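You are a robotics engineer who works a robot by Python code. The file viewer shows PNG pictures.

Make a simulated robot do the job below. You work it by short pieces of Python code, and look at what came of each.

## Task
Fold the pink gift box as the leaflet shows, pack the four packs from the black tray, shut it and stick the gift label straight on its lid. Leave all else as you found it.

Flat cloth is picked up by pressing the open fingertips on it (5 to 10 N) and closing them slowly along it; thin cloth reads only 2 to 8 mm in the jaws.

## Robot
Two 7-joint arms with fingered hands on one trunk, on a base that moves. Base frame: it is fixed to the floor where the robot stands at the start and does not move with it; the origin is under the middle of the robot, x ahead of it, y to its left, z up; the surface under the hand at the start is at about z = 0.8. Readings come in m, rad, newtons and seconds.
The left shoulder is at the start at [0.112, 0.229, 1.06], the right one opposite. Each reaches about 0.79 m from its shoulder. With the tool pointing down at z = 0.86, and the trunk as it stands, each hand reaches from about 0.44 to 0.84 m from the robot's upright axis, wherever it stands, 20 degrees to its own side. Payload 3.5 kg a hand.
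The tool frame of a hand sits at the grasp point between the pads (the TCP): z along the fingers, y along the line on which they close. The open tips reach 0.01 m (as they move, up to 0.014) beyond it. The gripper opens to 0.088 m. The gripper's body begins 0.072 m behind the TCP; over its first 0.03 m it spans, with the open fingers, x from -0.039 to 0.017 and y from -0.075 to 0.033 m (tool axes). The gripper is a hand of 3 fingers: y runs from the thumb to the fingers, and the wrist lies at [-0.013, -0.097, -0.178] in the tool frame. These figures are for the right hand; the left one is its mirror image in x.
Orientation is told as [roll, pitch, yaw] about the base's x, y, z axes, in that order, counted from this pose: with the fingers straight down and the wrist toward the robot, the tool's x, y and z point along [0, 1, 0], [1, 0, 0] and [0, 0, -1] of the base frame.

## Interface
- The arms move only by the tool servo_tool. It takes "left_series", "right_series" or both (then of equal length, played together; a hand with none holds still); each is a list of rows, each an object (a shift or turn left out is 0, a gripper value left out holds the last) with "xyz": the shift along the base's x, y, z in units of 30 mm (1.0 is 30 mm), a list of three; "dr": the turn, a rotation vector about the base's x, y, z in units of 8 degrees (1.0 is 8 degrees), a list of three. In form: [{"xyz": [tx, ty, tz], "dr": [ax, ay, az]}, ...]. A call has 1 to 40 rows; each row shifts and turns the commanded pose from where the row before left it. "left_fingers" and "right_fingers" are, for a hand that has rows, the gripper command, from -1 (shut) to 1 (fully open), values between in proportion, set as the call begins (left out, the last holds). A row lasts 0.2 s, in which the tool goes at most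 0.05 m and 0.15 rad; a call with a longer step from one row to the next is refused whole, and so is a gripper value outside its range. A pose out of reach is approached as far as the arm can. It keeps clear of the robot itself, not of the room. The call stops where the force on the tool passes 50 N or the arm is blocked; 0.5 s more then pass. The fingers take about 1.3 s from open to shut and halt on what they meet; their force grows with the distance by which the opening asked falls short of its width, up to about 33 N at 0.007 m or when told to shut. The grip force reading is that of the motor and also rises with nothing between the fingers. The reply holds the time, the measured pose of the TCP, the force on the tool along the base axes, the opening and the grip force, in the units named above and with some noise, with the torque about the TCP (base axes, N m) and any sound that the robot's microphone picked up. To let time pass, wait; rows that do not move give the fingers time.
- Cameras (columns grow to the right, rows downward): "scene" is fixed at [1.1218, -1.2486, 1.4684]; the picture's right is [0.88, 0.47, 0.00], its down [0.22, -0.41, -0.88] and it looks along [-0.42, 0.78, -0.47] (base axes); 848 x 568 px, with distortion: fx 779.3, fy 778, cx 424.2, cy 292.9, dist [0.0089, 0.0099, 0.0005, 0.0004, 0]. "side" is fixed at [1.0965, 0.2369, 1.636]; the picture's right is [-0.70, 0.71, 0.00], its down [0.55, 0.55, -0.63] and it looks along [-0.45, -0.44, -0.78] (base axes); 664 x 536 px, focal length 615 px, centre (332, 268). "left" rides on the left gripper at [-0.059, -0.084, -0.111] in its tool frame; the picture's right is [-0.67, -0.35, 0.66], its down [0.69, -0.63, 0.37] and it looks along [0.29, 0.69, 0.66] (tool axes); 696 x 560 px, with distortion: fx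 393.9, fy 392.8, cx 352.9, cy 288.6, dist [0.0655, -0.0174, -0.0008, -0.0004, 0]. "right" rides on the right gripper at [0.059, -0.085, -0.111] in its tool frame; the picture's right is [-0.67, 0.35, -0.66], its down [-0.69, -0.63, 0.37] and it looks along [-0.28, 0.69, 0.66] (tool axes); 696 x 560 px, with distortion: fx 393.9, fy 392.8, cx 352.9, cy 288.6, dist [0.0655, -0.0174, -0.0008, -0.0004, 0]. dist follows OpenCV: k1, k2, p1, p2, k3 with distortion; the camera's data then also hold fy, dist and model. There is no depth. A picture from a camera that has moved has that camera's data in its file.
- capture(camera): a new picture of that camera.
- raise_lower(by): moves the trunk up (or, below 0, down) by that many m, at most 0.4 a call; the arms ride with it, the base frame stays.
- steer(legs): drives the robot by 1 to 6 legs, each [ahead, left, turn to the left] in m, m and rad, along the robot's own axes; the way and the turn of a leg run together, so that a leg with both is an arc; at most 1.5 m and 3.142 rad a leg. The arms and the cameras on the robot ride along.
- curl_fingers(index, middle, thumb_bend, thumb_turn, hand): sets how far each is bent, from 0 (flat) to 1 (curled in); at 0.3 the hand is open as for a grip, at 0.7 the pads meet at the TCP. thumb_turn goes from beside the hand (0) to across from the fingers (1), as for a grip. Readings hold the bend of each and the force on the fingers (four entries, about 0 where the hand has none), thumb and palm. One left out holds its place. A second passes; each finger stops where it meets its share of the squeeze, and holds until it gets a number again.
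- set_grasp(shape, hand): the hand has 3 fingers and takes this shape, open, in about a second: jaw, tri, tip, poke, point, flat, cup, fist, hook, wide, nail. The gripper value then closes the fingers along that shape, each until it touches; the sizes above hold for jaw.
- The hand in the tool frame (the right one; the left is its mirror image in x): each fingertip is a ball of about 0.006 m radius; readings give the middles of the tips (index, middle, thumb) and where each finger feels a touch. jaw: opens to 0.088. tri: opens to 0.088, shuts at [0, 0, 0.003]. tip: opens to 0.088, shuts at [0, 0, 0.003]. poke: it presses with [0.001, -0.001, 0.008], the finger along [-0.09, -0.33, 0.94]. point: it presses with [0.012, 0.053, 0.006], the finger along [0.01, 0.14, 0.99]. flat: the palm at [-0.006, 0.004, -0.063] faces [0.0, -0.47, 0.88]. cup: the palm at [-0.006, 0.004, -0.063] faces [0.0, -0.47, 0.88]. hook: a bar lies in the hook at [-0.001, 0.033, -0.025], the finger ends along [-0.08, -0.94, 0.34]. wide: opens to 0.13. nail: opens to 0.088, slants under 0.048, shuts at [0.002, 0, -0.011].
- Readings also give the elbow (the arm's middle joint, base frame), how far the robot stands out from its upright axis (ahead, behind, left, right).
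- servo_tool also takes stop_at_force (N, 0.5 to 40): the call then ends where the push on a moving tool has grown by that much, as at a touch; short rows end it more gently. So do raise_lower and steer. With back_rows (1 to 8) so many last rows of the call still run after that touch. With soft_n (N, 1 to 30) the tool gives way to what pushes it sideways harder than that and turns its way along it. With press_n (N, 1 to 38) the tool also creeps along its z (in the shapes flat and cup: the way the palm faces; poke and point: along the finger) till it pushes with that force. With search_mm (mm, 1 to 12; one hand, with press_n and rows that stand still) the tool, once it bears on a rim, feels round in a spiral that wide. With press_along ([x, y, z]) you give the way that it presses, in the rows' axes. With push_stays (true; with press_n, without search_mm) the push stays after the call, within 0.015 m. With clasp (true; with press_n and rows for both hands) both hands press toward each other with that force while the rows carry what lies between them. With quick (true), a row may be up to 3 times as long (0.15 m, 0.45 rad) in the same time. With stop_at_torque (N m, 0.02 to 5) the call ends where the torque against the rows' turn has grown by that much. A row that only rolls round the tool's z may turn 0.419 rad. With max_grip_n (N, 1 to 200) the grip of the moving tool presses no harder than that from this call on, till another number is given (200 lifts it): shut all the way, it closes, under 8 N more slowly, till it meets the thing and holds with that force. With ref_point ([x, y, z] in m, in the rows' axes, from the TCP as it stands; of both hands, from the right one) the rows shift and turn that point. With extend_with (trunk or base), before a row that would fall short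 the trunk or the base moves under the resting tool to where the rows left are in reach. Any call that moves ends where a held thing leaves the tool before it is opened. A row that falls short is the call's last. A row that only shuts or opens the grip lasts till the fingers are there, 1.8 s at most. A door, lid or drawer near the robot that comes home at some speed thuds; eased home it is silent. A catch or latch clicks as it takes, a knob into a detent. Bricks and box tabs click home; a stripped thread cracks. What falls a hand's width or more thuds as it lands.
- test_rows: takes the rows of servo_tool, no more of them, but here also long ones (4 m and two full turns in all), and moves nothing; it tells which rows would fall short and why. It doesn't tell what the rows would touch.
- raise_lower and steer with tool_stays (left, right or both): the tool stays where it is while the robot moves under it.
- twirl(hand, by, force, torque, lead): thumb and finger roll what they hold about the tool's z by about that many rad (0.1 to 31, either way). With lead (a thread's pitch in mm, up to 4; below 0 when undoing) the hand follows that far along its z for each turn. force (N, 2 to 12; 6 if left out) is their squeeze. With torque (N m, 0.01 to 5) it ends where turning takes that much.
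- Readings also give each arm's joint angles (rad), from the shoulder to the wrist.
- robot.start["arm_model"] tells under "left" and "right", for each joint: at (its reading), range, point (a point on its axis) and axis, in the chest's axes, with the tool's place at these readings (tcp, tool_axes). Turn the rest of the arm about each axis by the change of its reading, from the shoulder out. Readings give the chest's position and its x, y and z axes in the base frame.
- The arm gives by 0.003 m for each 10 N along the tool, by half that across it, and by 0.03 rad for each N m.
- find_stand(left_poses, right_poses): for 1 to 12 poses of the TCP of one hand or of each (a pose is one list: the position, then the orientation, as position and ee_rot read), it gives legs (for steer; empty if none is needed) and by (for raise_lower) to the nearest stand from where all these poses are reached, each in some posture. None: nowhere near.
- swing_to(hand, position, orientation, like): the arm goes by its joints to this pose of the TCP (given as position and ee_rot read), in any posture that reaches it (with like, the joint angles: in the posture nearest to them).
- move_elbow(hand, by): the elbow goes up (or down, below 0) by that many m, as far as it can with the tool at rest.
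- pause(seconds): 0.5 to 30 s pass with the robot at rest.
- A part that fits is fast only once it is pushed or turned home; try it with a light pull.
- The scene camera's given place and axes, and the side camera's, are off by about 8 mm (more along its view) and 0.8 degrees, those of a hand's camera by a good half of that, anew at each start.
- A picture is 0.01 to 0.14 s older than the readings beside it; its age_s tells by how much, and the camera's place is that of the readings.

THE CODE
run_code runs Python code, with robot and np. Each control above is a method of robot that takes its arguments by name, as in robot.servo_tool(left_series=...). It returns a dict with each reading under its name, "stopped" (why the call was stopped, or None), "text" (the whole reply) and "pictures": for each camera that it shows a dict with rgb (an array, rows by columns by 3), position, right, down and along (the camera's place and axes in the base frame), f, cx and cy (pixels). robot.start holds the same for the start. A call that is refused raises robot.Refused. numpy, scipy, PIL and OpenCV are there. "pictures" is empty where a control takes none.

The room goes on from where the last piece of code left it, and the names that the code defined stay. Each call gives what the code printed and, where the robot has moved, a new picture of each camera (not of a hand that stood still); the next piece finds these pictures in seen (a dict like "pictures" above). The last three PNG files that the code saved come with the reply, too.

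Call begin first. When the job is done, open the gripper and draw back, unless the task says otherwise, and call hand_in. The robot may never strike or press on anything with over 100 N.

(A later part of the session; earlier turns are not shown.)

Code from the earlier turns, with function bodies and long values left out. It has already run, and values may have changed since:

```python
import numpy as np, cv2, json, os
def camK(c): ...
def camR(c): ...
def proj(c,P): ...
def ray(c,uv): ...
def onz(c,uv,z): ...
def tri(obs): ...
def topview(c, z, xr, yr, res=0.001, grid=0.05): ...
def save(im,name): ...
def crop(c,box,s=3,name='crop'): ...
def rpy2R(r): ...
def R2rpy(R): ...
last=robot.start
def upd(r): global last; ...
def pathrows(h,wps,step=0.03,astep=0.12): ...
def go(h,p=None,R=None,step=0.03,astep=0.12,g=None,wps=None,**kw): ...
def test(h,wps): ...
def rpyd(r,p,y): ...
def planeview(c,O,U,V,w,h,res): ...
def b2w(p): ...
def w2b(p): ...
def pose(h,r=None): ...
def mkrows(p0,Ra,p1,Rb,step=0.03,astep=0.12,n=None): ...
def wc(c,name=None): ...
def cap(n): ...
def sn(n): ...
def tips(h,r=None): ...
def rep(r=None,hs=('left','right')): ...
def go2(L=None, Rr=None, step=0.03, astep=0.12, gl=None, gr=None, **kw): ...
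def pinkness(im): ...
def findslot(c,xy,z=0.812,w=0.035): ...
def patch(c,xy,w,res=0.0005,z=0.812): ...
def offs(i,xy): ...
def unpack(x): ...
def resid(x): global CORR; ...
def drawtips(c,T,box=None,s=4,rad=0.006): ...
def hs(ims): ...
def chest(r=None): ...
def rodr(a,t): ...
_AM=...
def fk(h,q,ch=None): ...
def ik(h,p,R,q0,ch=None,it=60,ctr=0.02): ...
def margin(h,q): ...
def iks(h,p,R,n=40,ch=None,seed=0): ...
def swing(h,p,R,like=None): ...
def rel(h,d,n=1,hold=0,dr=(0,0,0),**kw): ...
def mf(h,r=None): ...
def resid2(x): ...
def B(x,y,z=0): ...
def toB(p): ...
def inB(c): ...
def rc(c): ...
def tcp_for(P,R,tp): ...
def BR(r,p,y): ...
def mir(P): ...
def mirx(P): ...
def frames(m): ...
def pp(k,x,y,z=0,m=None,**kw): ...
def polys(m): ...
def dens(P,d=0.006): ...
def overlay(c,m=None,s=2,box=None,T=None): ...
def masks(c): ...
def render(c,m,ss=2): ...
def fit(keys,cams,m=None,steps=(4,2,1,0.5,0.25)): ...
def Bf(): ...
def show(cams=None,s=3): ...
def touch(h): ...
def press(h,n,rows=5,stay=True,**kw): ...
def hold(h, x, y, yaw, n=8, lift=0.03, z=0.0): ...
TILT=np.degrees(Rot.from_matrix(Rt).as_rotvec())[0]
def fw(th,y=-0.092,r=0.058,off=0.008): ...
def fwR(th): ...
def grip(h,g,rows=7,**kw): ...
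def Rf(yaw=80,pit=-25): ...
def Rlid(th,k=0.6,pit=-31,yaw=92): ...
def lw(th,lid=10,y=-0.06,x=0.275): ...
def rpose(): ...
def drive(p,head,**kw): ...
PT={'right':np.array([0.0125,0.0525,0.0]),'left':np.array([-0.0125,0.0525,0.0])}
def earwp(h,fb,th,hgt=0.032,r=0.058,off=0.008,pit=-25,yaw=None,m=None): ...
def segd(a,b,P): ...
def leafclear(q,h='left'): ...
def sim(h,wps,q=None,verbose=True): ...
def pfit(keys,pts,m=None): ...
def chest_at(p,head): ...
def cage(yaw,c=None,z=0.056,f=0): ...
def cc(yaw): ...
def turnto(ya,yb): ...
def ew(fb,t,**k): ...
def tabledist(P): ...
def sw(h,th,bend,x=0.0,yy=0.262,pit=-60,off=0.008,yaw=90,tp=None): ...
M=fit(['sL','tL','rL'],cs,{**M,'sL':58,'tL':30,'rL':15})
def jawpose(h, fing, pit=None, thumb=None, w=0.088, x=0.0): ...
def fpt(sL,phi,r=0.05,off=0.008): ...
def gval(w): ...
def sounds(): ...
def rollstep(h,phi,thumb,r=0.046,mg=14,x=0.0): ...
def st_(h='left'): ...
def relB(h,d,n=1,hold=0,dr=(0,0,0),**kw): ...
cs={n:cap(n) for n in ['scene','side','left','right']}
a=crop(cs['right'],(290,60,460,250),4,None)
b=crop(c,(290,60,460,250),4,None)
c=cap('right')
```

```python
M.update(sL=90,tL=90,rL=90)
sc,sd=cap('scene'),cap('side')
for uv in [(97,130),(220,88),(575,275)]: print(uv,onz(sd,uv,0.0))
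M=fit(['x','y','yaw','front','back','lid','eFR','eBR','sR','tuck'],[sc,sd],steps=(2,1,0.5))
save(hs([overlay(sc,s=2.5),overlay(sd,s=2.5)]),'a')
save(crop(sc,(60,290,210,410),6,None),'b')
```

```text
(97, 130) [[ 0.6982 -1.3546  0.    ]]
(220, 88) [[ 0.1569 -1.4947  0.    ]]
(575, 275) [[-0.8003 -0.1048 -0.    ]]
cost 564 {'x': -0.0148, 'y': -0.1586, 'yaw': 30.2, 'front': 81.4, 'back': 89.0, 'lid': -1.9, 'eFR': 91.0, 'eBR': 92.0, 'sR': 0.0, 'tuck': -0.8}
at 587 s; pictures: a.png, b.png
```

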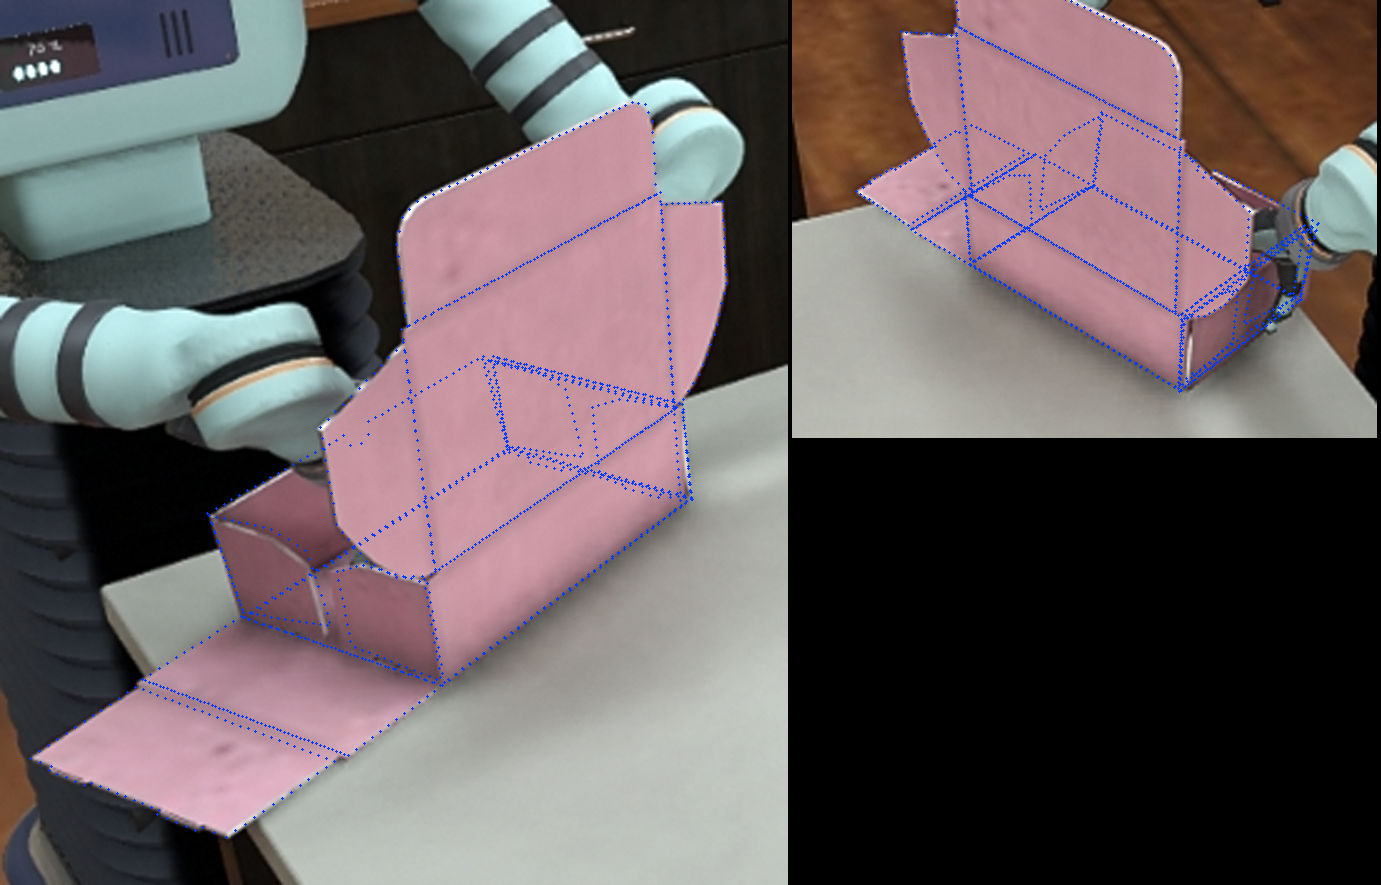

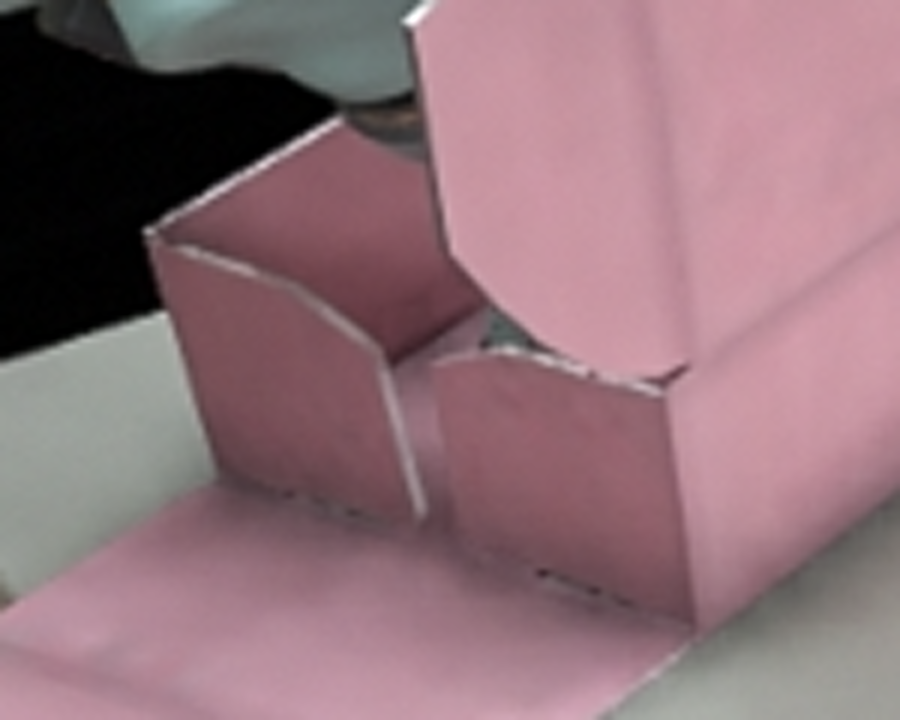

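```python
print(PT, TILT)
for P in [B(x,-0.276,0) for x in (-0.075,-0.04,0,0.04,0.075)]: print(tabledist(P).round(3),end=' ')
print()
def seqR(x=0.0):
    h='right'
    L=[earwp(h,'F',75),earwp(h,'F',130),sw(h,-3,(0,0),x,0.28,-62),sw(h,30,(5,5),x,pit=-62),sw(h,60,(12,10),x,pit=-55),sw(h,87,(12,10),x,pit=-45)]
    for phi in (92,130,180): L.append(jawpose(h,fpt(90,phi,0.046),thumb=(0.1315,0.035))[:2])
    return L
q0=np.array([0.7,0.8,-0.4,1.8,1.9,-1.2,0])
for bx,by,hd in [(-0.518,-0.179,24),(-0.55,-0.18,24),(-0.55,-0.14,18),(-0.55,-0.10,12),(-0.53,-0.22,28)]:
    p=B(bx,by,0)[:2]; ch=chest_at(p,M['yaw']+hd); q=q0.copy(); es=[];ql=[]
    for P,R in seqR():
        q,e=ik('right',P,R,q,ch); es.append(round(e,3)); ql.append(q)
    qh,e=ik('left',B(-0.015,0.025,0.007),BR(0,0,-85),[1.251,0.344,-0.906,0.962,2.103,-1.527,-0.805],ch)
    print(bx,by,hd,p.round(3),'corner %.3f'%np.hypot(p[0]+0.111,p[1]+0.371),es,'L',round(e,3),qh.round(2)); print(np.array(ql).round(2))
print(_AM['right']['rg'])
```

```text
{'right': array([0.0125, 0.0525, 0.    ]), 'left': array([-0.0125,  0.0525,  0.    ])} -1.3754525365050114
[0.081] [0.067] [0.051] [0.034] [0.02] 
-0.518 -0.179 24 [-0.372 -0.574] corner 0.331 [np.float64(0.0), np.float64(0.0), np.float64(0.0), np.float64(0.0), np.float64(0.0), np.float64(0.0), np.float64(0.0), np.float64(0.0), np.float64(0.0)] L 0.0 [ 1.27  0.32 -0.92  0.91  2.11 -1.55 -0.81]
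[[ 0.09  0.85 -0.17  2.08  1.49 -0.83 -0.3 ]
 [ 0.33  0.83 -0.33  1.92  1.71 -0.92 -0.47]
 [ 0.34  0.48  0.37  0.82  2.83 -2.15 -1.18]
 [ 0.24  0.44  0.37  1.33  2.69 -1.84 -1.  ]
 [ 0.27  0.44  0.3   1.64  2.41 -1.58 -0.83]
 [ 0.37  0.47  0.16  1.76  2.12 -1.44 -0.64]
 [ 0.4   0.4   0.03  1.75  1.88 -1.39 -0.6 ]
 [ 0.55  0.57 -0.19  1.79  1.67 -1.5  -0.21]
 [ 0.89  0.68 -0.57  1.69  1.71 -1.92  0.3 ]]
-0.55 -0.18 24 [-0.4   -0.591] corner 0.363 [np.float64(0.0), np.float64(0.0), np.float64(0.0), np.float64(0.0), np.float64(0.0), np.float64(0.0), np.float64(0.0), np.float64(0.0), np.float64(0.0)] L 0.0 [ 1.4   0.16 -0.88  0.51  2.15 -1.6  -0.99]
[[ 0.18  0.84 -0.17  1.97  1.58 -0.87 -0.36]
 [ 0.4   0.79 -0.31  1.79  1.79 -0.98 -0.54]
 [ 0.52  0.53  0.39  0.5   2.83 -2.28 -1.21]
 [ 0.35  0.46  0.4   1.17  2.69 -1.91 -1.  ]
 [ 0.37  0.45  0.32  1.49  2.41 -1.64 -0.83]
 [ 0.46  0.46  0.18  1.61  2.14 -1.5  -0.66]
 [ 0.49  0.39  0.07  1.61  1.92 -1.44 -0.64]
 [ 0.61  0.54 -0.15  1.65  1.71 -1.54 -0.29]
 [ 0.92  0.64 -0.53  1.55  1.7  -1.93  0.2 ]]
-0.55 -0.14 18 [-0.42  -0.556] corner 0.360 [np.float64(0.0), np.float64(0.0), np.float64(0.011), np.float64(0.0), np.float64(0.0), np.float64(0.0), np.float64(0.0), np.float64(0.0), np.float64(0.0)] L 0.0 [ 1.28  0.34 -0.91  0.88  2.08 -1.5  -0.78]
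[[ 0.25  0.81 -0.19  1.89  1.72 -0.96 -0.47]
 [ 0.46  0.75 -0.32  1.72  1.89 -1.09 -0.61]
 [ 0.72  0.57  0.36  0.19  2.82 -2.44 -1.22]
 [ 0.49  0.43  0.44  1.01  2.69 -2.11 -0.9 ]
 [ 0.49  0.38  0.37  1.38  2.43 -1.85 -0.75]
 [ 0.55  0.36  0.25  1.52  2.16 -1.73 -0.61]
 [ 0.56  0.27  0.16  1.53  1.93 -1.67 -0.61]
 [ 0.65  0.39 -0.04  1.59  1.72 -1.76 -0.32]
 [ 0.91  0.5  -0.41  1.51  1.67 -2.09  0.14]]
-0.55 -0.1 12 [-0.44  -0.522] corner 0.362 [np.float64(0.0), np.float64(0.0), np.float64(0.043), np.float64(0.0), np.float64(0.0), np.float64(0.0), np.float64(0.0), np.float64(0.0), np.float64(0.0)] L 0.0 [ 1.21  0.45 -0.92  1.09  2.01 -1.41 -0.64]
[[ 0.33  0.78 -0.21  1.8   1.83 -1.06 -0.56]
 [ 0.53  0.71 -0.33  1.64  1.97 -1.2  -0.67]
 [ 0.7   0.54  0.3   0.35  2.83 -2.41 -1.14]
 [ 0.64  0.49  0.32  0.77  2.79 -2.22 -0.93]
 [ 0.58  0.43  0.27  1.23  2.51 -1.9  -0.79]
 [ 0.63  0.4   0.16  1.4   2.25 -1.75 -0.66]
 [ 0.62  0.31  0.07  1.44  2.03 -1.68 -0.66]
 [ 0.72  0.42 -0.13  1.51  1.8  -1.74 -0.39]
 [ 0.97  0.5  -0.49  1.45  1.71 -2.03  0.04]]
-0.53 -0.22 28 [-0.362 -0.615] corner 0.350 [np.float64(0.0), np.float64(0.0), np.float64(0.0), np.float64(0.0), np.float64(0.0), np.float64(0.0), np.float64(0.0), np.float64(0.0), np.float64(0.0)] L 0.0 [ 1.42  0.14 -0.87  0.44  2.18 -1.66 -1.06]
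[[ 0.12  0.83 -0.19  2.07  1.37 -0.8  -0.18]
 [ 0.36  0.83 -0.36  1.89  1.62 -0.86 -0.4 ]
 [ 0.29  0.49  0.3   0.89  2.83 -1.98 -1.29]
 [ 0.2   0.48  0.3   1.36  2.68 -1.67 -1.12]
 [ 0.24  0.52  0.21  1.65  2.4  -1.38 -0.93]
 [ 0.36  0.59  0.05  1.75  2.1  -1.21 -0.72]
 [ 0.42  0.54 -0.1   1.72  1.87 -1.14 -0.64]
 [ 0.61  0.71 -0.33  1.75  1.65 -1.27 -0.2 ]
 [ 0.98  0.76 -0.71  1.62  1.71 -1.75  0.29]]
[[-1.1519  2.9671]
 [-0.4014  2.5656]
 [-2.5656  2.5656]
 [ 0.0349  2.5133]
 [-2.8623  2.8623]
 [-2.8623  2.8623]
 [-3.002   3.002 ]]
at 587 s; pictures: none, as the robot has not moved
```

```python
def RF(x,y,z):
    p,h=rpose(); a=np.radians(h); return np.array([p[0]+x*np.cos(a)-y*np.sin(a),p[1]+x*np.sin(a)+y*np.cos(a),z])
def RR(r,p,y): return rpyd(r,p,y+rpose()[1])
relB('left',(0,0,0.075),4); print(last['stopped'],mf('left').round(1))
relB('right',(0,0,0.11),5); print(last['stopped'],mf('right').round(1))
print(toB(pose('left')[0]),toB(pose('right')[0]))
wl=[(pose('left')[0]+[0,0,0.03],None),(RF(0.42,0.2,0.98),RR(0,-10,-65))]
wr=[(pose('right')[0]+[0,0,0.03],None),(RF(0.42,-0.15,0.98),RR(0,-10,65))]
sim('left',wl); sim('right',wr)
```

```text
None [ 0.1 -0.3  0.3]
None [0.4 0.  0.9]
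[-0.0021  0.1179  0.1079] [-0.0145 -0.0251  0.11  ]
Traceback (most recent call last):
  File "code88", line 9, in <module>
    sim('left',wl); sim('right',wr)
    ~~~^^^^^^^^^^^
  File "code56", line 15, in sim
    rv=Rot.from_matrix(R1@R.T).as_rotvec()
                       ~~^~~~
ValueError: matmul: Input operand 0 does not have enough dimensions (has 0, gufunc core with signature (n?,k),(k,m?)->(n?,m?) requires 1)
at 592 s; pictures: scene, right, left, side
```

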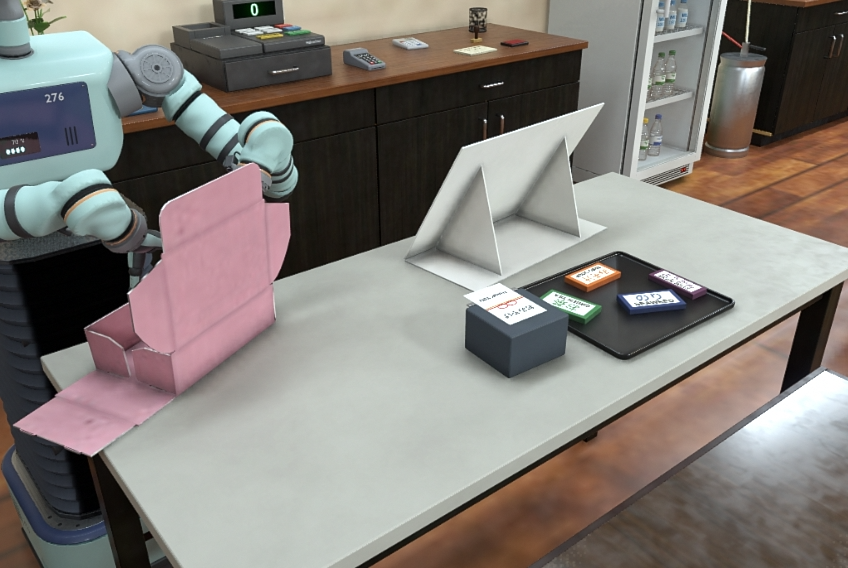

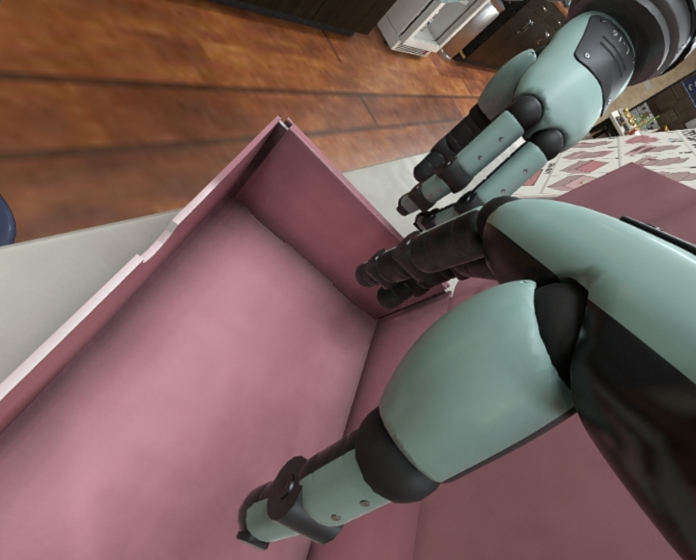

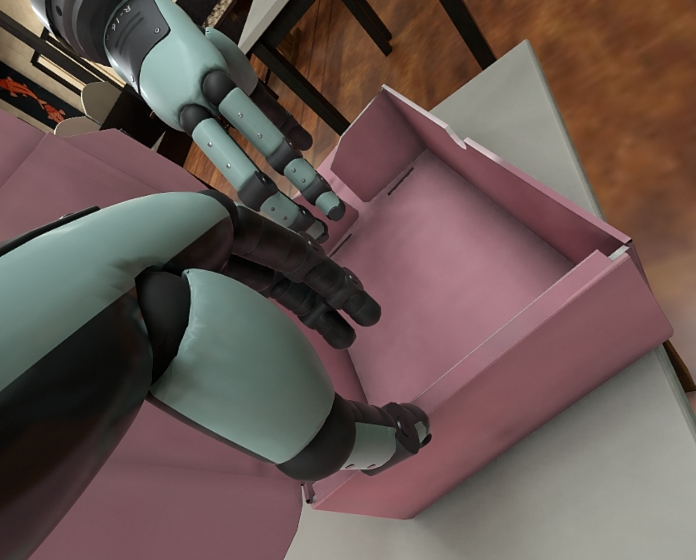

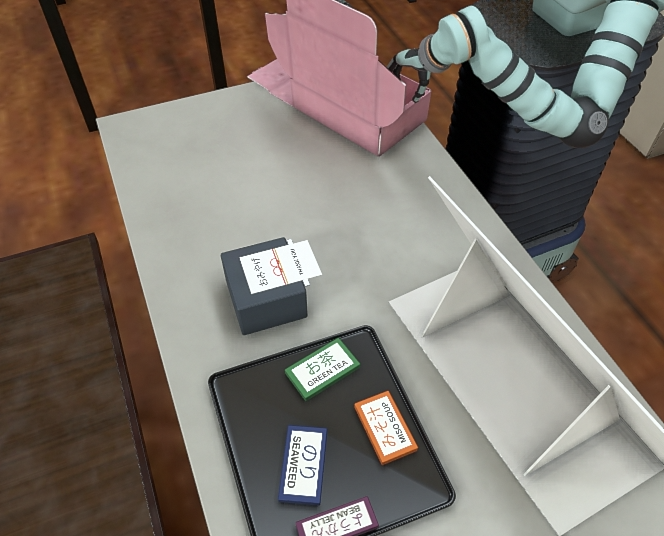

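```python
wl=[(RF(0.42,0.16,0.96),RR(0,-10,-65))]
wr=[(RF(0.42,-0.14,0.96),RR(0,-10,65))]
sim('left',wl); sim('right',wr)
go2(wl,wr); rep()
p0,h0=rpose(); p1=B(-0.53,-0.175,0)[:2]; h1=M['yaw']+24
for t in np.linspace(0,1,6):
    p=p0+(p1-p0)*t; a=np.radians(h0+(h1-h0)*t)
    print([toB(np.r_[p+[0.42*np.cos(a)-y*np.sin(a),0.42*np.sin(a)+y*np.cos(a)],0.96]).round(2) for y in (0.16,-0.14)])
```

```text
[ 0.57  0.72 -0.03  2.24  1.92 -1.89  0.39] e0.000 elb [-0.39  0.17  0.93] wr [-0.21  0.05  1.12] leaf 0.29
[ 0.86  1.29 -0.61  2.26  1.8  -1.05  0.23] e0.000 elb [-0.27 -0.74  1.08] wr [-0.14 -0.48  1.12] leaf 0.63
t 595.6 stopped None
left [-0.1543 -0.0615  0.9629] [  0.3  -9.8 -58.1] F [-0.2 -0.  -0.4] w 0.0349 g 0.0 ff [0.0, 0.1, 0.0, 0.1, 0.0, 0.1] elb [-0.39  0.18  0.93]
right [-0.1159 -0.3593  0.9591] [ -0.3 -10.4  72.2] F [-0.1  0.3 -0.6] w 0.0803 g 0.1 ff [0.0, 0.0, 0.1, 0.0, 0.0, 0.0] elb [-0.27 -0.74  1.08]
  > left joints allow a turn about the tool's z of: [1.571, -1.571]
  > right joints allow a turn about the tool's z of: [1.571, -1.745]
[array([-0.07,  0.16,  0.16]), array([-0.19, -0.12,  0.16])]
[array([-0.08,  0.16,  0.16]), array([-0.15, -0.13,  0.16])]
[array([-0.09,  0.16,  0.16]), array([-0.12, -0.14,  0.16])]
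[array([-0.12,  0.16,  0.16]), array([-0.1 , -0.14,  0.16])]
[array([-0.16,  0.16,  0.16]), array([-0.09, -0.14,  0.16])]
[array([-0.21,  0.14,  0.16]), array([-0.09, -0.13,  0.16])]
at 596 s; pictures: scene, right, left, side
```

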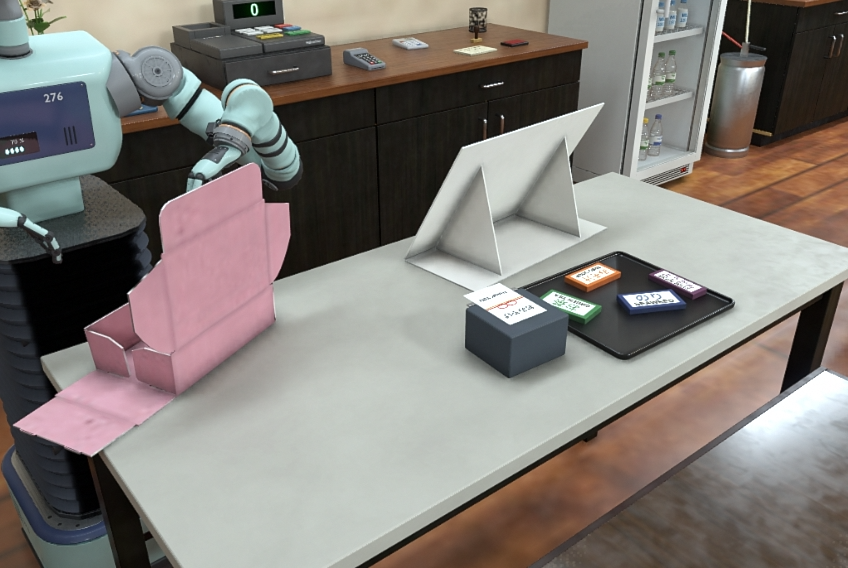

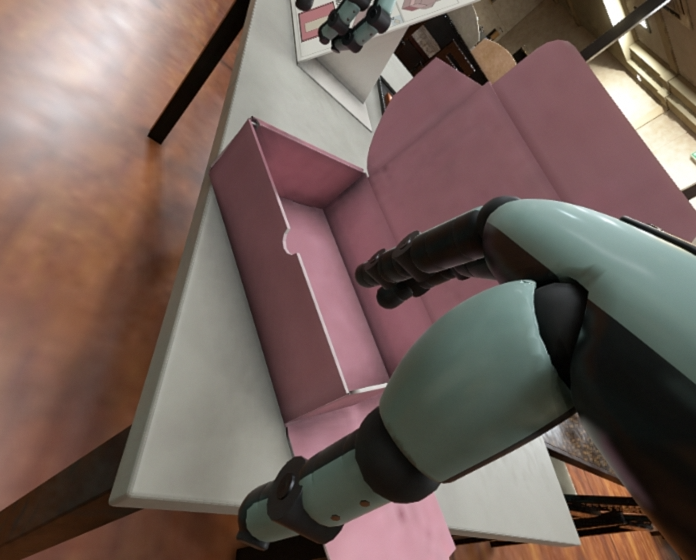

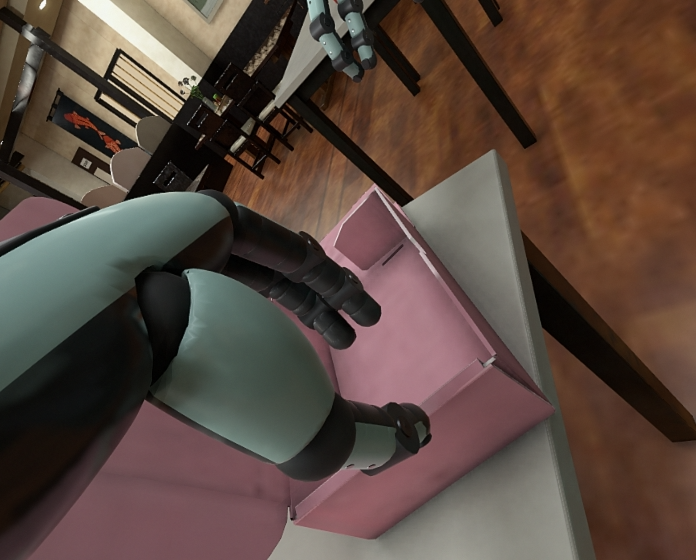

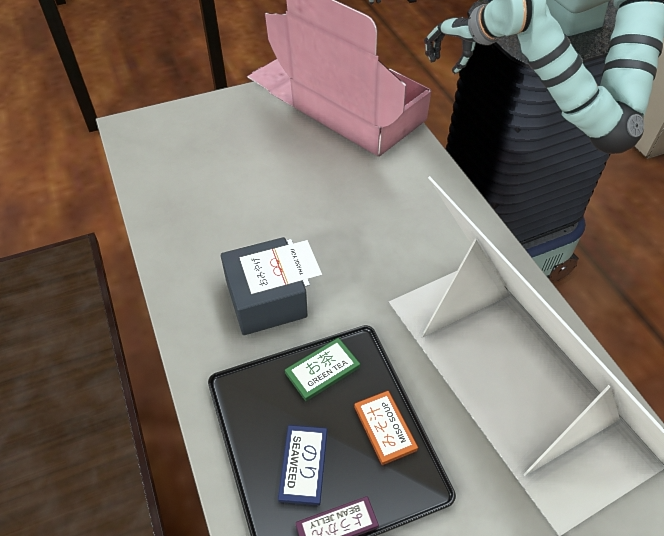

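```python
drive(p1,h1); rep()
cs={n:cap(n) for n in ['scene','side','left','right']}
M=fit(['x','y','yaw','front','back','lid','sR'],list(cs.values()),steps=(2,1,0.5))
save(hs([overlay(cs['left'],s=1.3),overlay(cs['right'],s=1.3)]),'a')
```

```text
robot (array([-0.3829, -0.5715]), np.float64(55.0852416940702)) None
t 600.4 stopped None
left [-0.2774 -0.1347  0.9614] [  0.1  -9.9 -10. ] F [-0.1  0.  -1.1] w 0.0349 g 0.1 ff [0.1, 0.0, 0.0, 0.0, 0.0, 0.1] elb [-0.61 -0.15  0.93]
right [-0.0291 -0.3055  0.9589] [ -0.3 -10.  120.4] F [-0.6  0.5  0.6] w 0.0803 g 0.0 ff [0.0, 0.0, 0.1, 0.0, 0.1, 0.1] elb [ 0.15 -0.67  1.08]
cost 2258 {'x': -0.0173, 'y': -0.1586, 'yaw': 30.2, 'front': 81.4, 'back': 89.0, 'lid': -1.9, 'sR': 0.0}
at 601 s; pictures: scene, right, left, side, a.png
```

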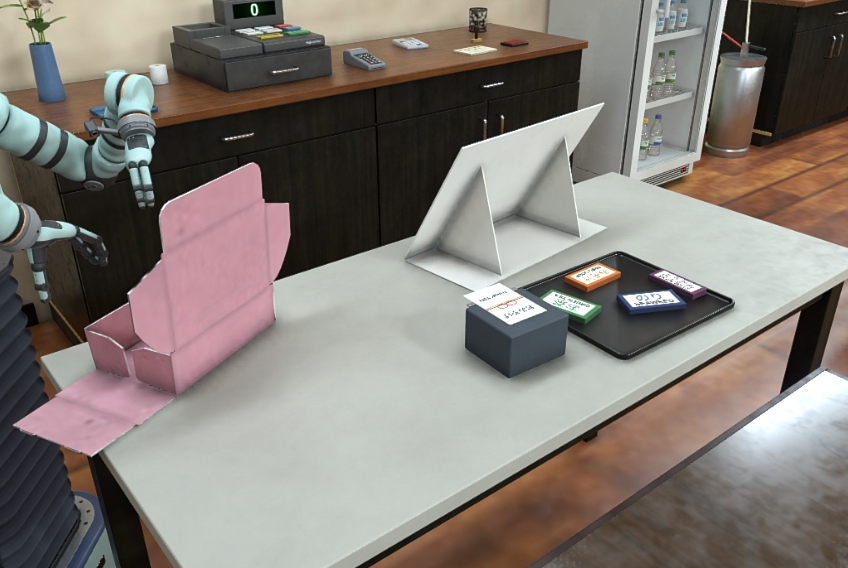

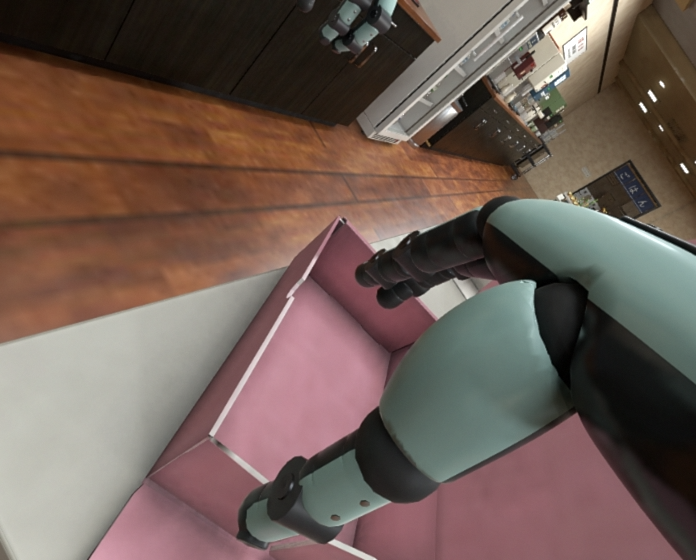

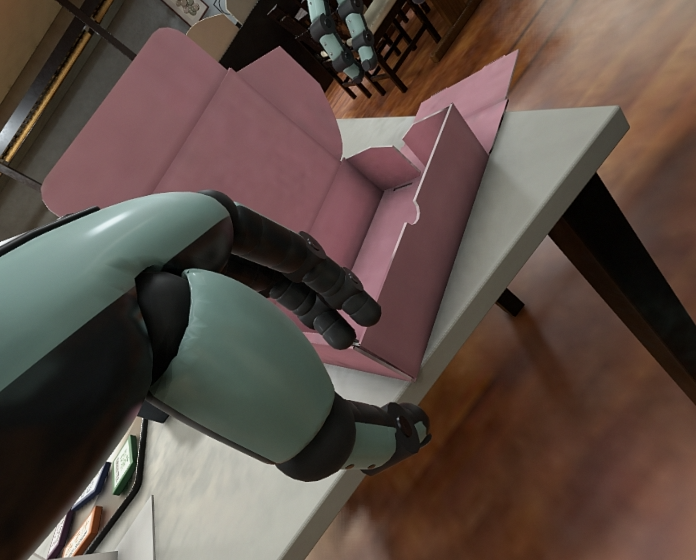

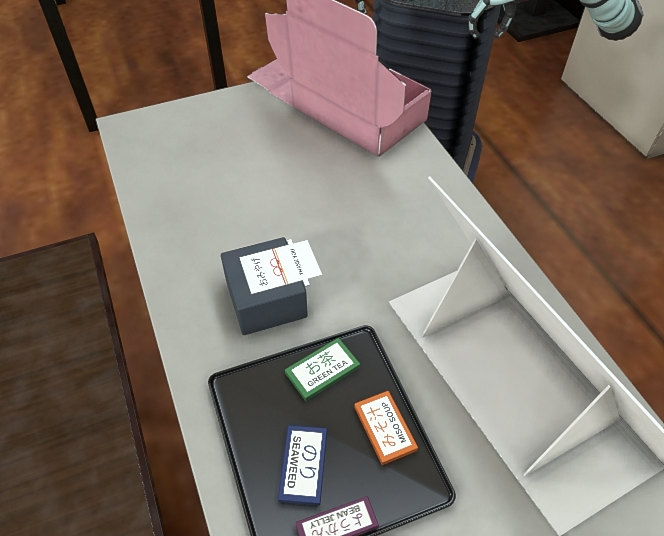

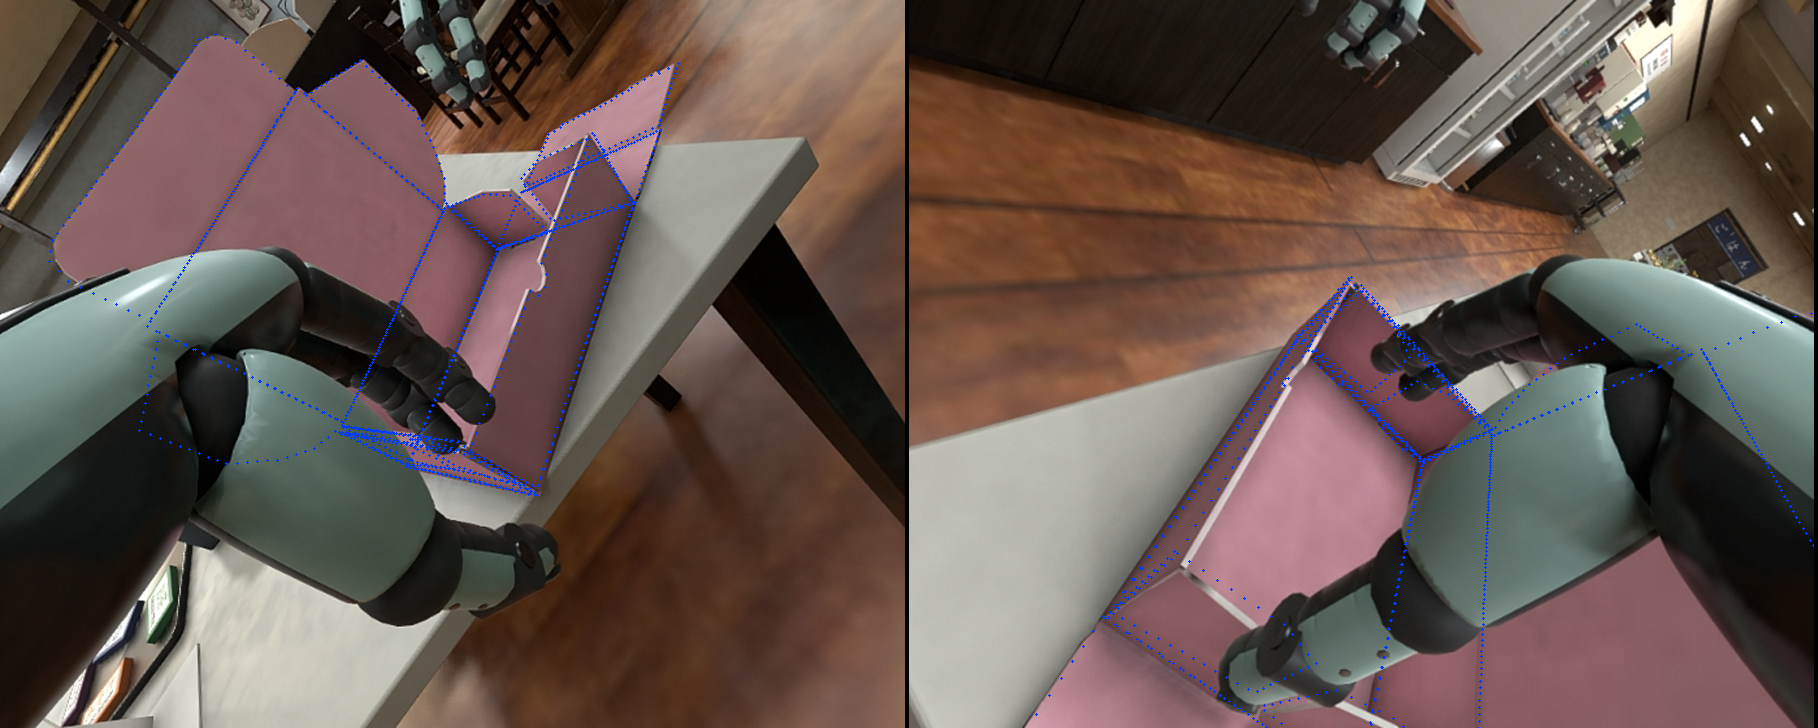

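```python
M.update(x=-0.016,front=84,eFR=84)
P,R=earwp('right','F',70)
go('right',P+[0,0,0.1],R); 
upd(robot.set_grasp(shape='point',hand='right'))
hold('left',-0.015,0.025,-85,n=16,lift=0.0); rep()
print(toB(tips('left')),toB(tips('right')))
```

```text
t 613.2 stopped None
left [-0.0429 -0.1452  0.8112] [  0.6  -2.1 -54.9] F [-4.6  1.1 16.7] w 0.0834 g 0.2 ff [0.0, 12.9, 0.0, 0.0, 4.4, 0.0] elb [-0.35 -0.18  0.98]
right [ 0.0535 -0.3457  0.922 ] [ -0.3 -25.  101.9] F [-0.2 -0.6 -0.6] w 0.0806 g 0.0 ff [0.0, 0.0, 0.1, 0.0, 0.0, 0.1] elb [ 0.12 -0.79  1.08]
  > left_mean force: [-1.38, 2.07, 13.59]
  > left_still pressing with: 16
  > left_touch: [-, [0.0073, 0.0514, 0.01], [0.0001, -0.0511, 0.0062]]
  > right_mean force: [-0.06, 0.01, -0.2]
  > left joints allow a turn about the tool's z of: [0.175, -2.269]
[[-0.0162 -0.0254  0.0063]
 [-0.003  -0.0224  0.0058]
 [-0.0208  0.0756  0.0043]] [[-0.0303 -0.1472  0.1404]
 [-0.0348 -0.2238  0.1593]
 [-0.0444 -0.1783  0.15  ]]
at 613 s; pictures: scene, right, left, side
```

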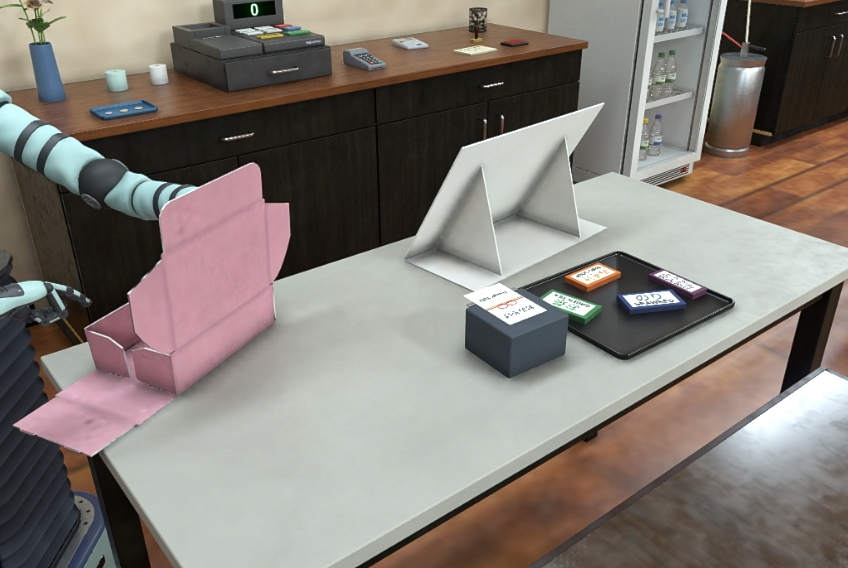

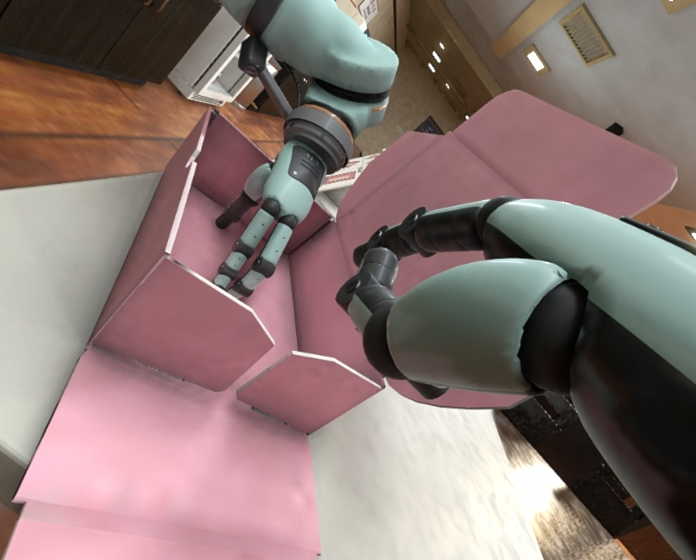

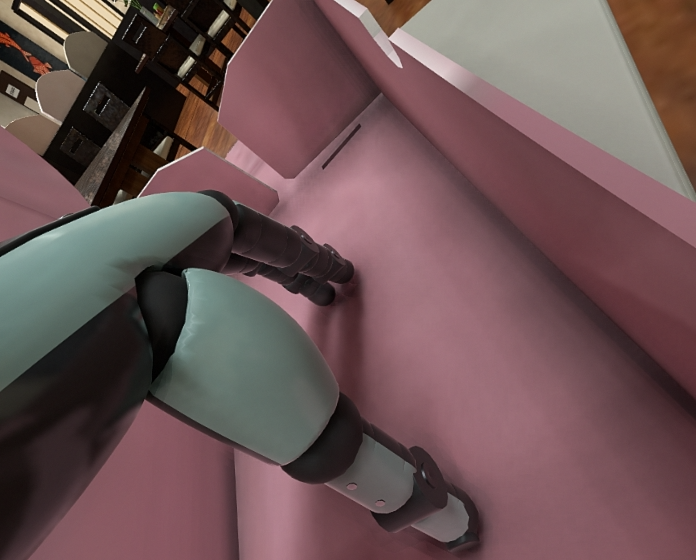

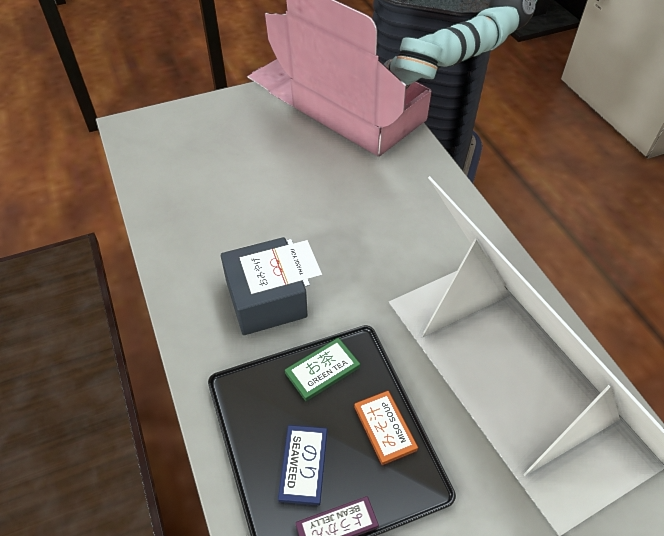

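```python
h='right'
go(h,*earwp(h,'F',70))
go(h,wps=[earwp(h,'F',t) for t in (85,100,112,122,130)],step=0.008); print(last['stopped'],mf(h).round(1),last['right_finger forces'])
go(h,wps=[earwp(h,'F',t) for t in (115,100,85,70)],step=0.012)
P,R=earwp(h,'F',70); go(h,P+[0,0,0.08]+Bf()[1]@[0,-0.03,0],R)
c=cap('right'); M2=dict(M); 
save(hs([overlay(c,m={**M,'eFR':90,'eBR':90},s=1.5),overlay(cap('left'),m={**M,'eFR':90,'eBR':90},s=1.2)]),'a')
```

```text
None [ 1.  -1.   0.2] [0.9, 0.0, 0.1, 0.1, 0.0, 0.1]
at 622 s; pictures: scene, right, left, side, a.png
```

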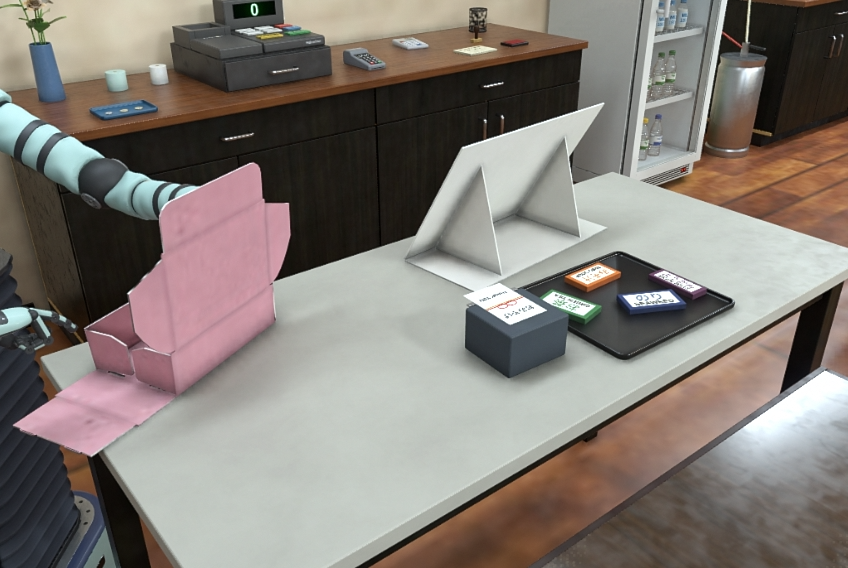

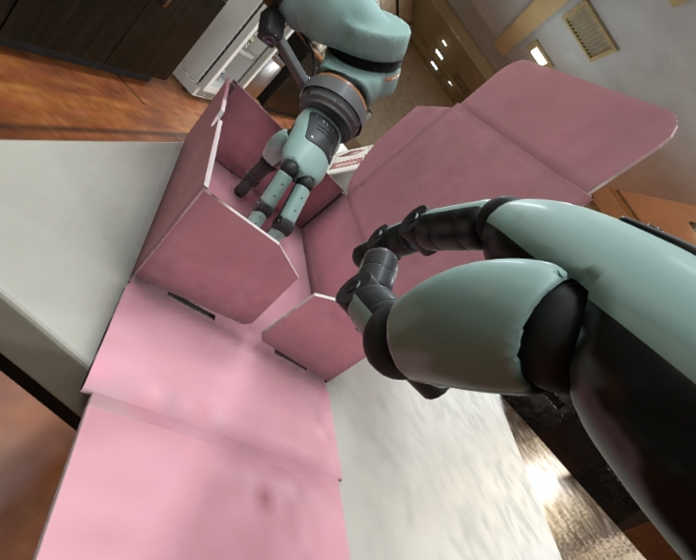

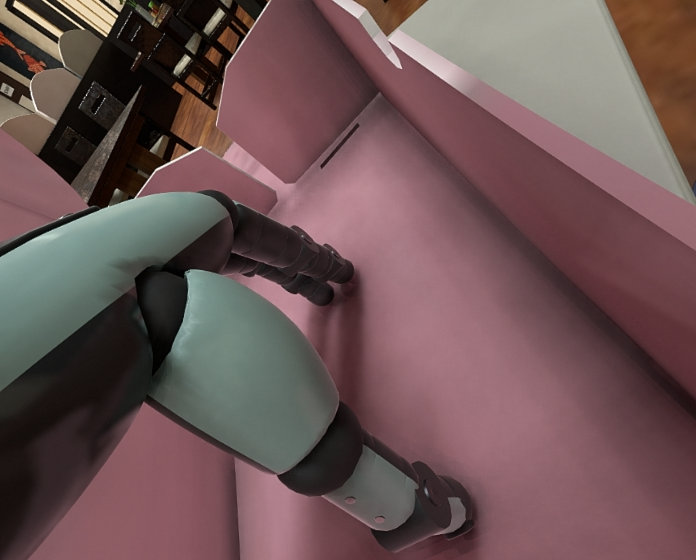

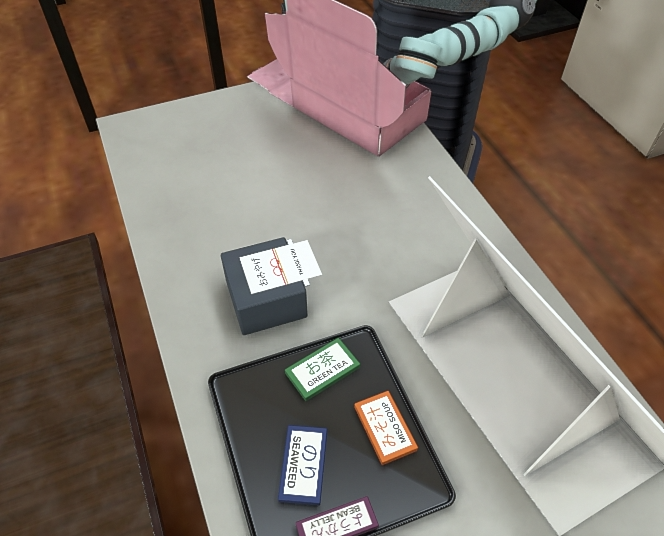

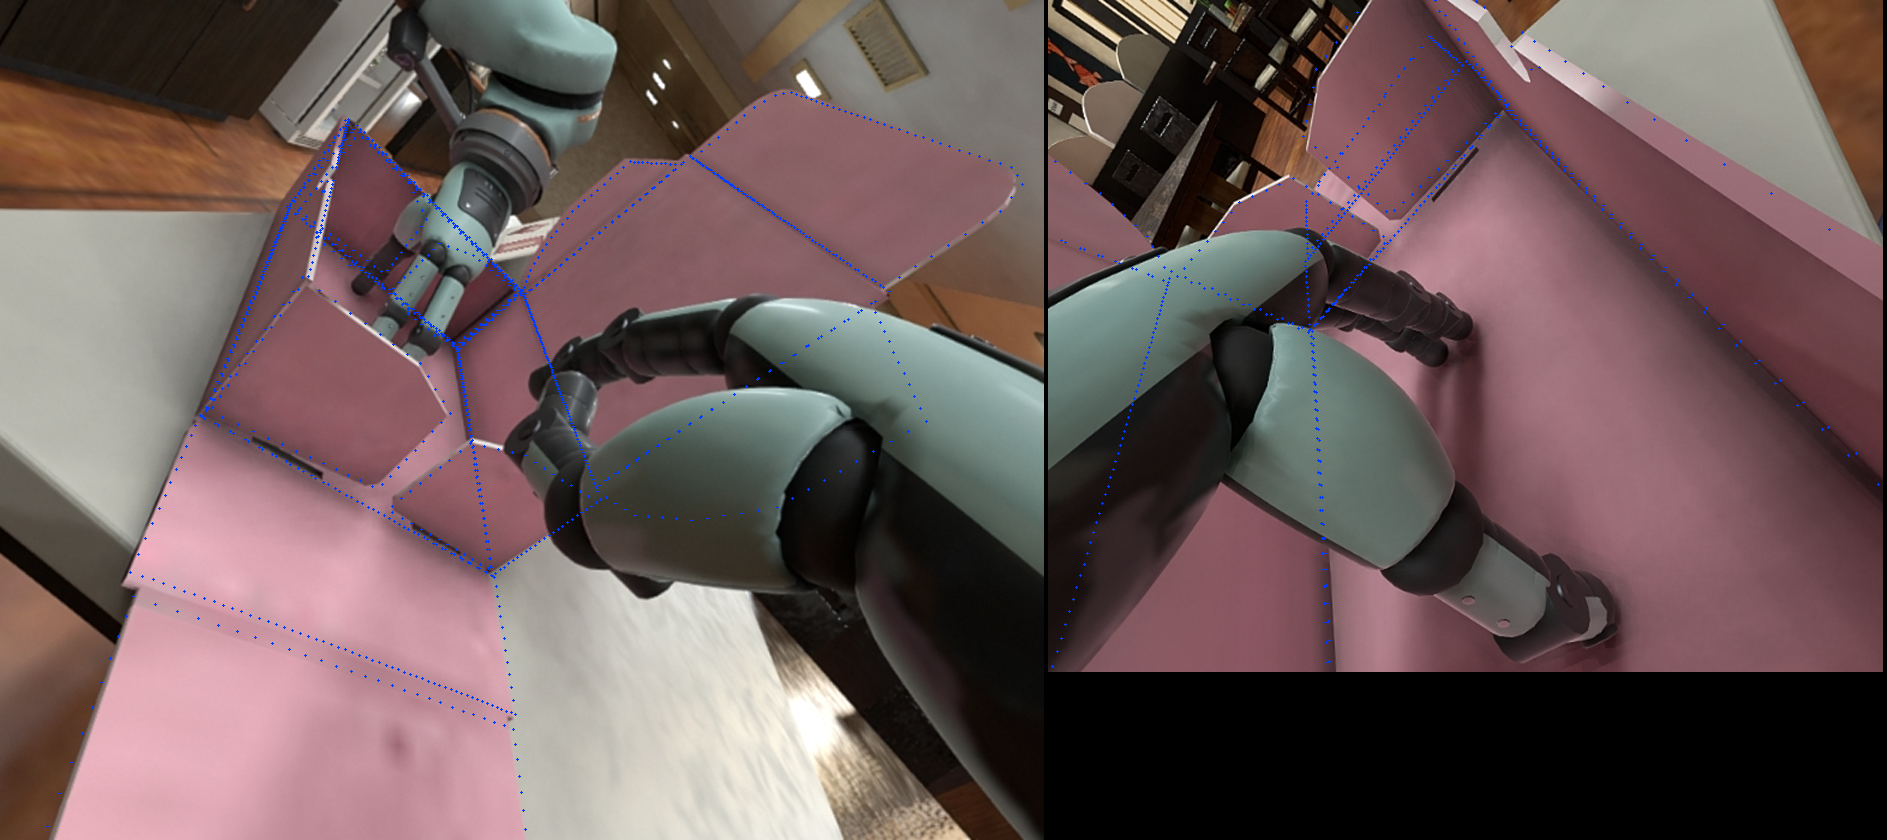

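```python
M.update(eFR=91,eBR=91)
h='right'; R=BR(0,-60,80); X=-0.012
wp=[(tcp_for(B(X,-0.26,0.08),BR(0,-45,78),PT[h]),BR(0,-45,78)),(tcp_for(B(X,-0.302,0.03),R,PT[h]),R),(tcp_for(B(X,-0.302,-0.02),R,PT[h]),R),(tcp_for(B(X,-0.263,-0.02),R,PT[h]),R)]
sim(h,wp); test(h,wp)
```

```text
[-0.11  0.88  0.15  1.74  2.62 -1.08 -1.24] e0.000 elb [ 0.02 -0.82  0.94] wr [ 0.2 -0.6  0.9] leaf 0.70
[ 0.04  0.57  0.33  1.27  2.83 -1.7  -1.27] e0.000 elb [-0.02 -0.76  0.87] wr [ 0.23 -0.63  0.79] leaf 0.73
[ 0.13  0.51  0.34  1.03  2.83 -1.86 -1.34] e0.000 elb [-0.01 -0.73  0.86] wr [ 0.23 -0.63  0.74] leaf 0.74
[ 0.13  0.45  0.32  1.12  2.73 -1.75 -1.36] e0.000 elb [-0.03 -0.72  0.85] wr [ 0.21 -0.6   0.74] leaf 0.70
every row is in reach
right fingertips at the last pose, as now bent (base frame): [[0.271, -0.753, 0.783], [0.281, -0.825, 0.757], [0.263, -0.785, 0.772]]
at 624 s; pictures: scene, side
```

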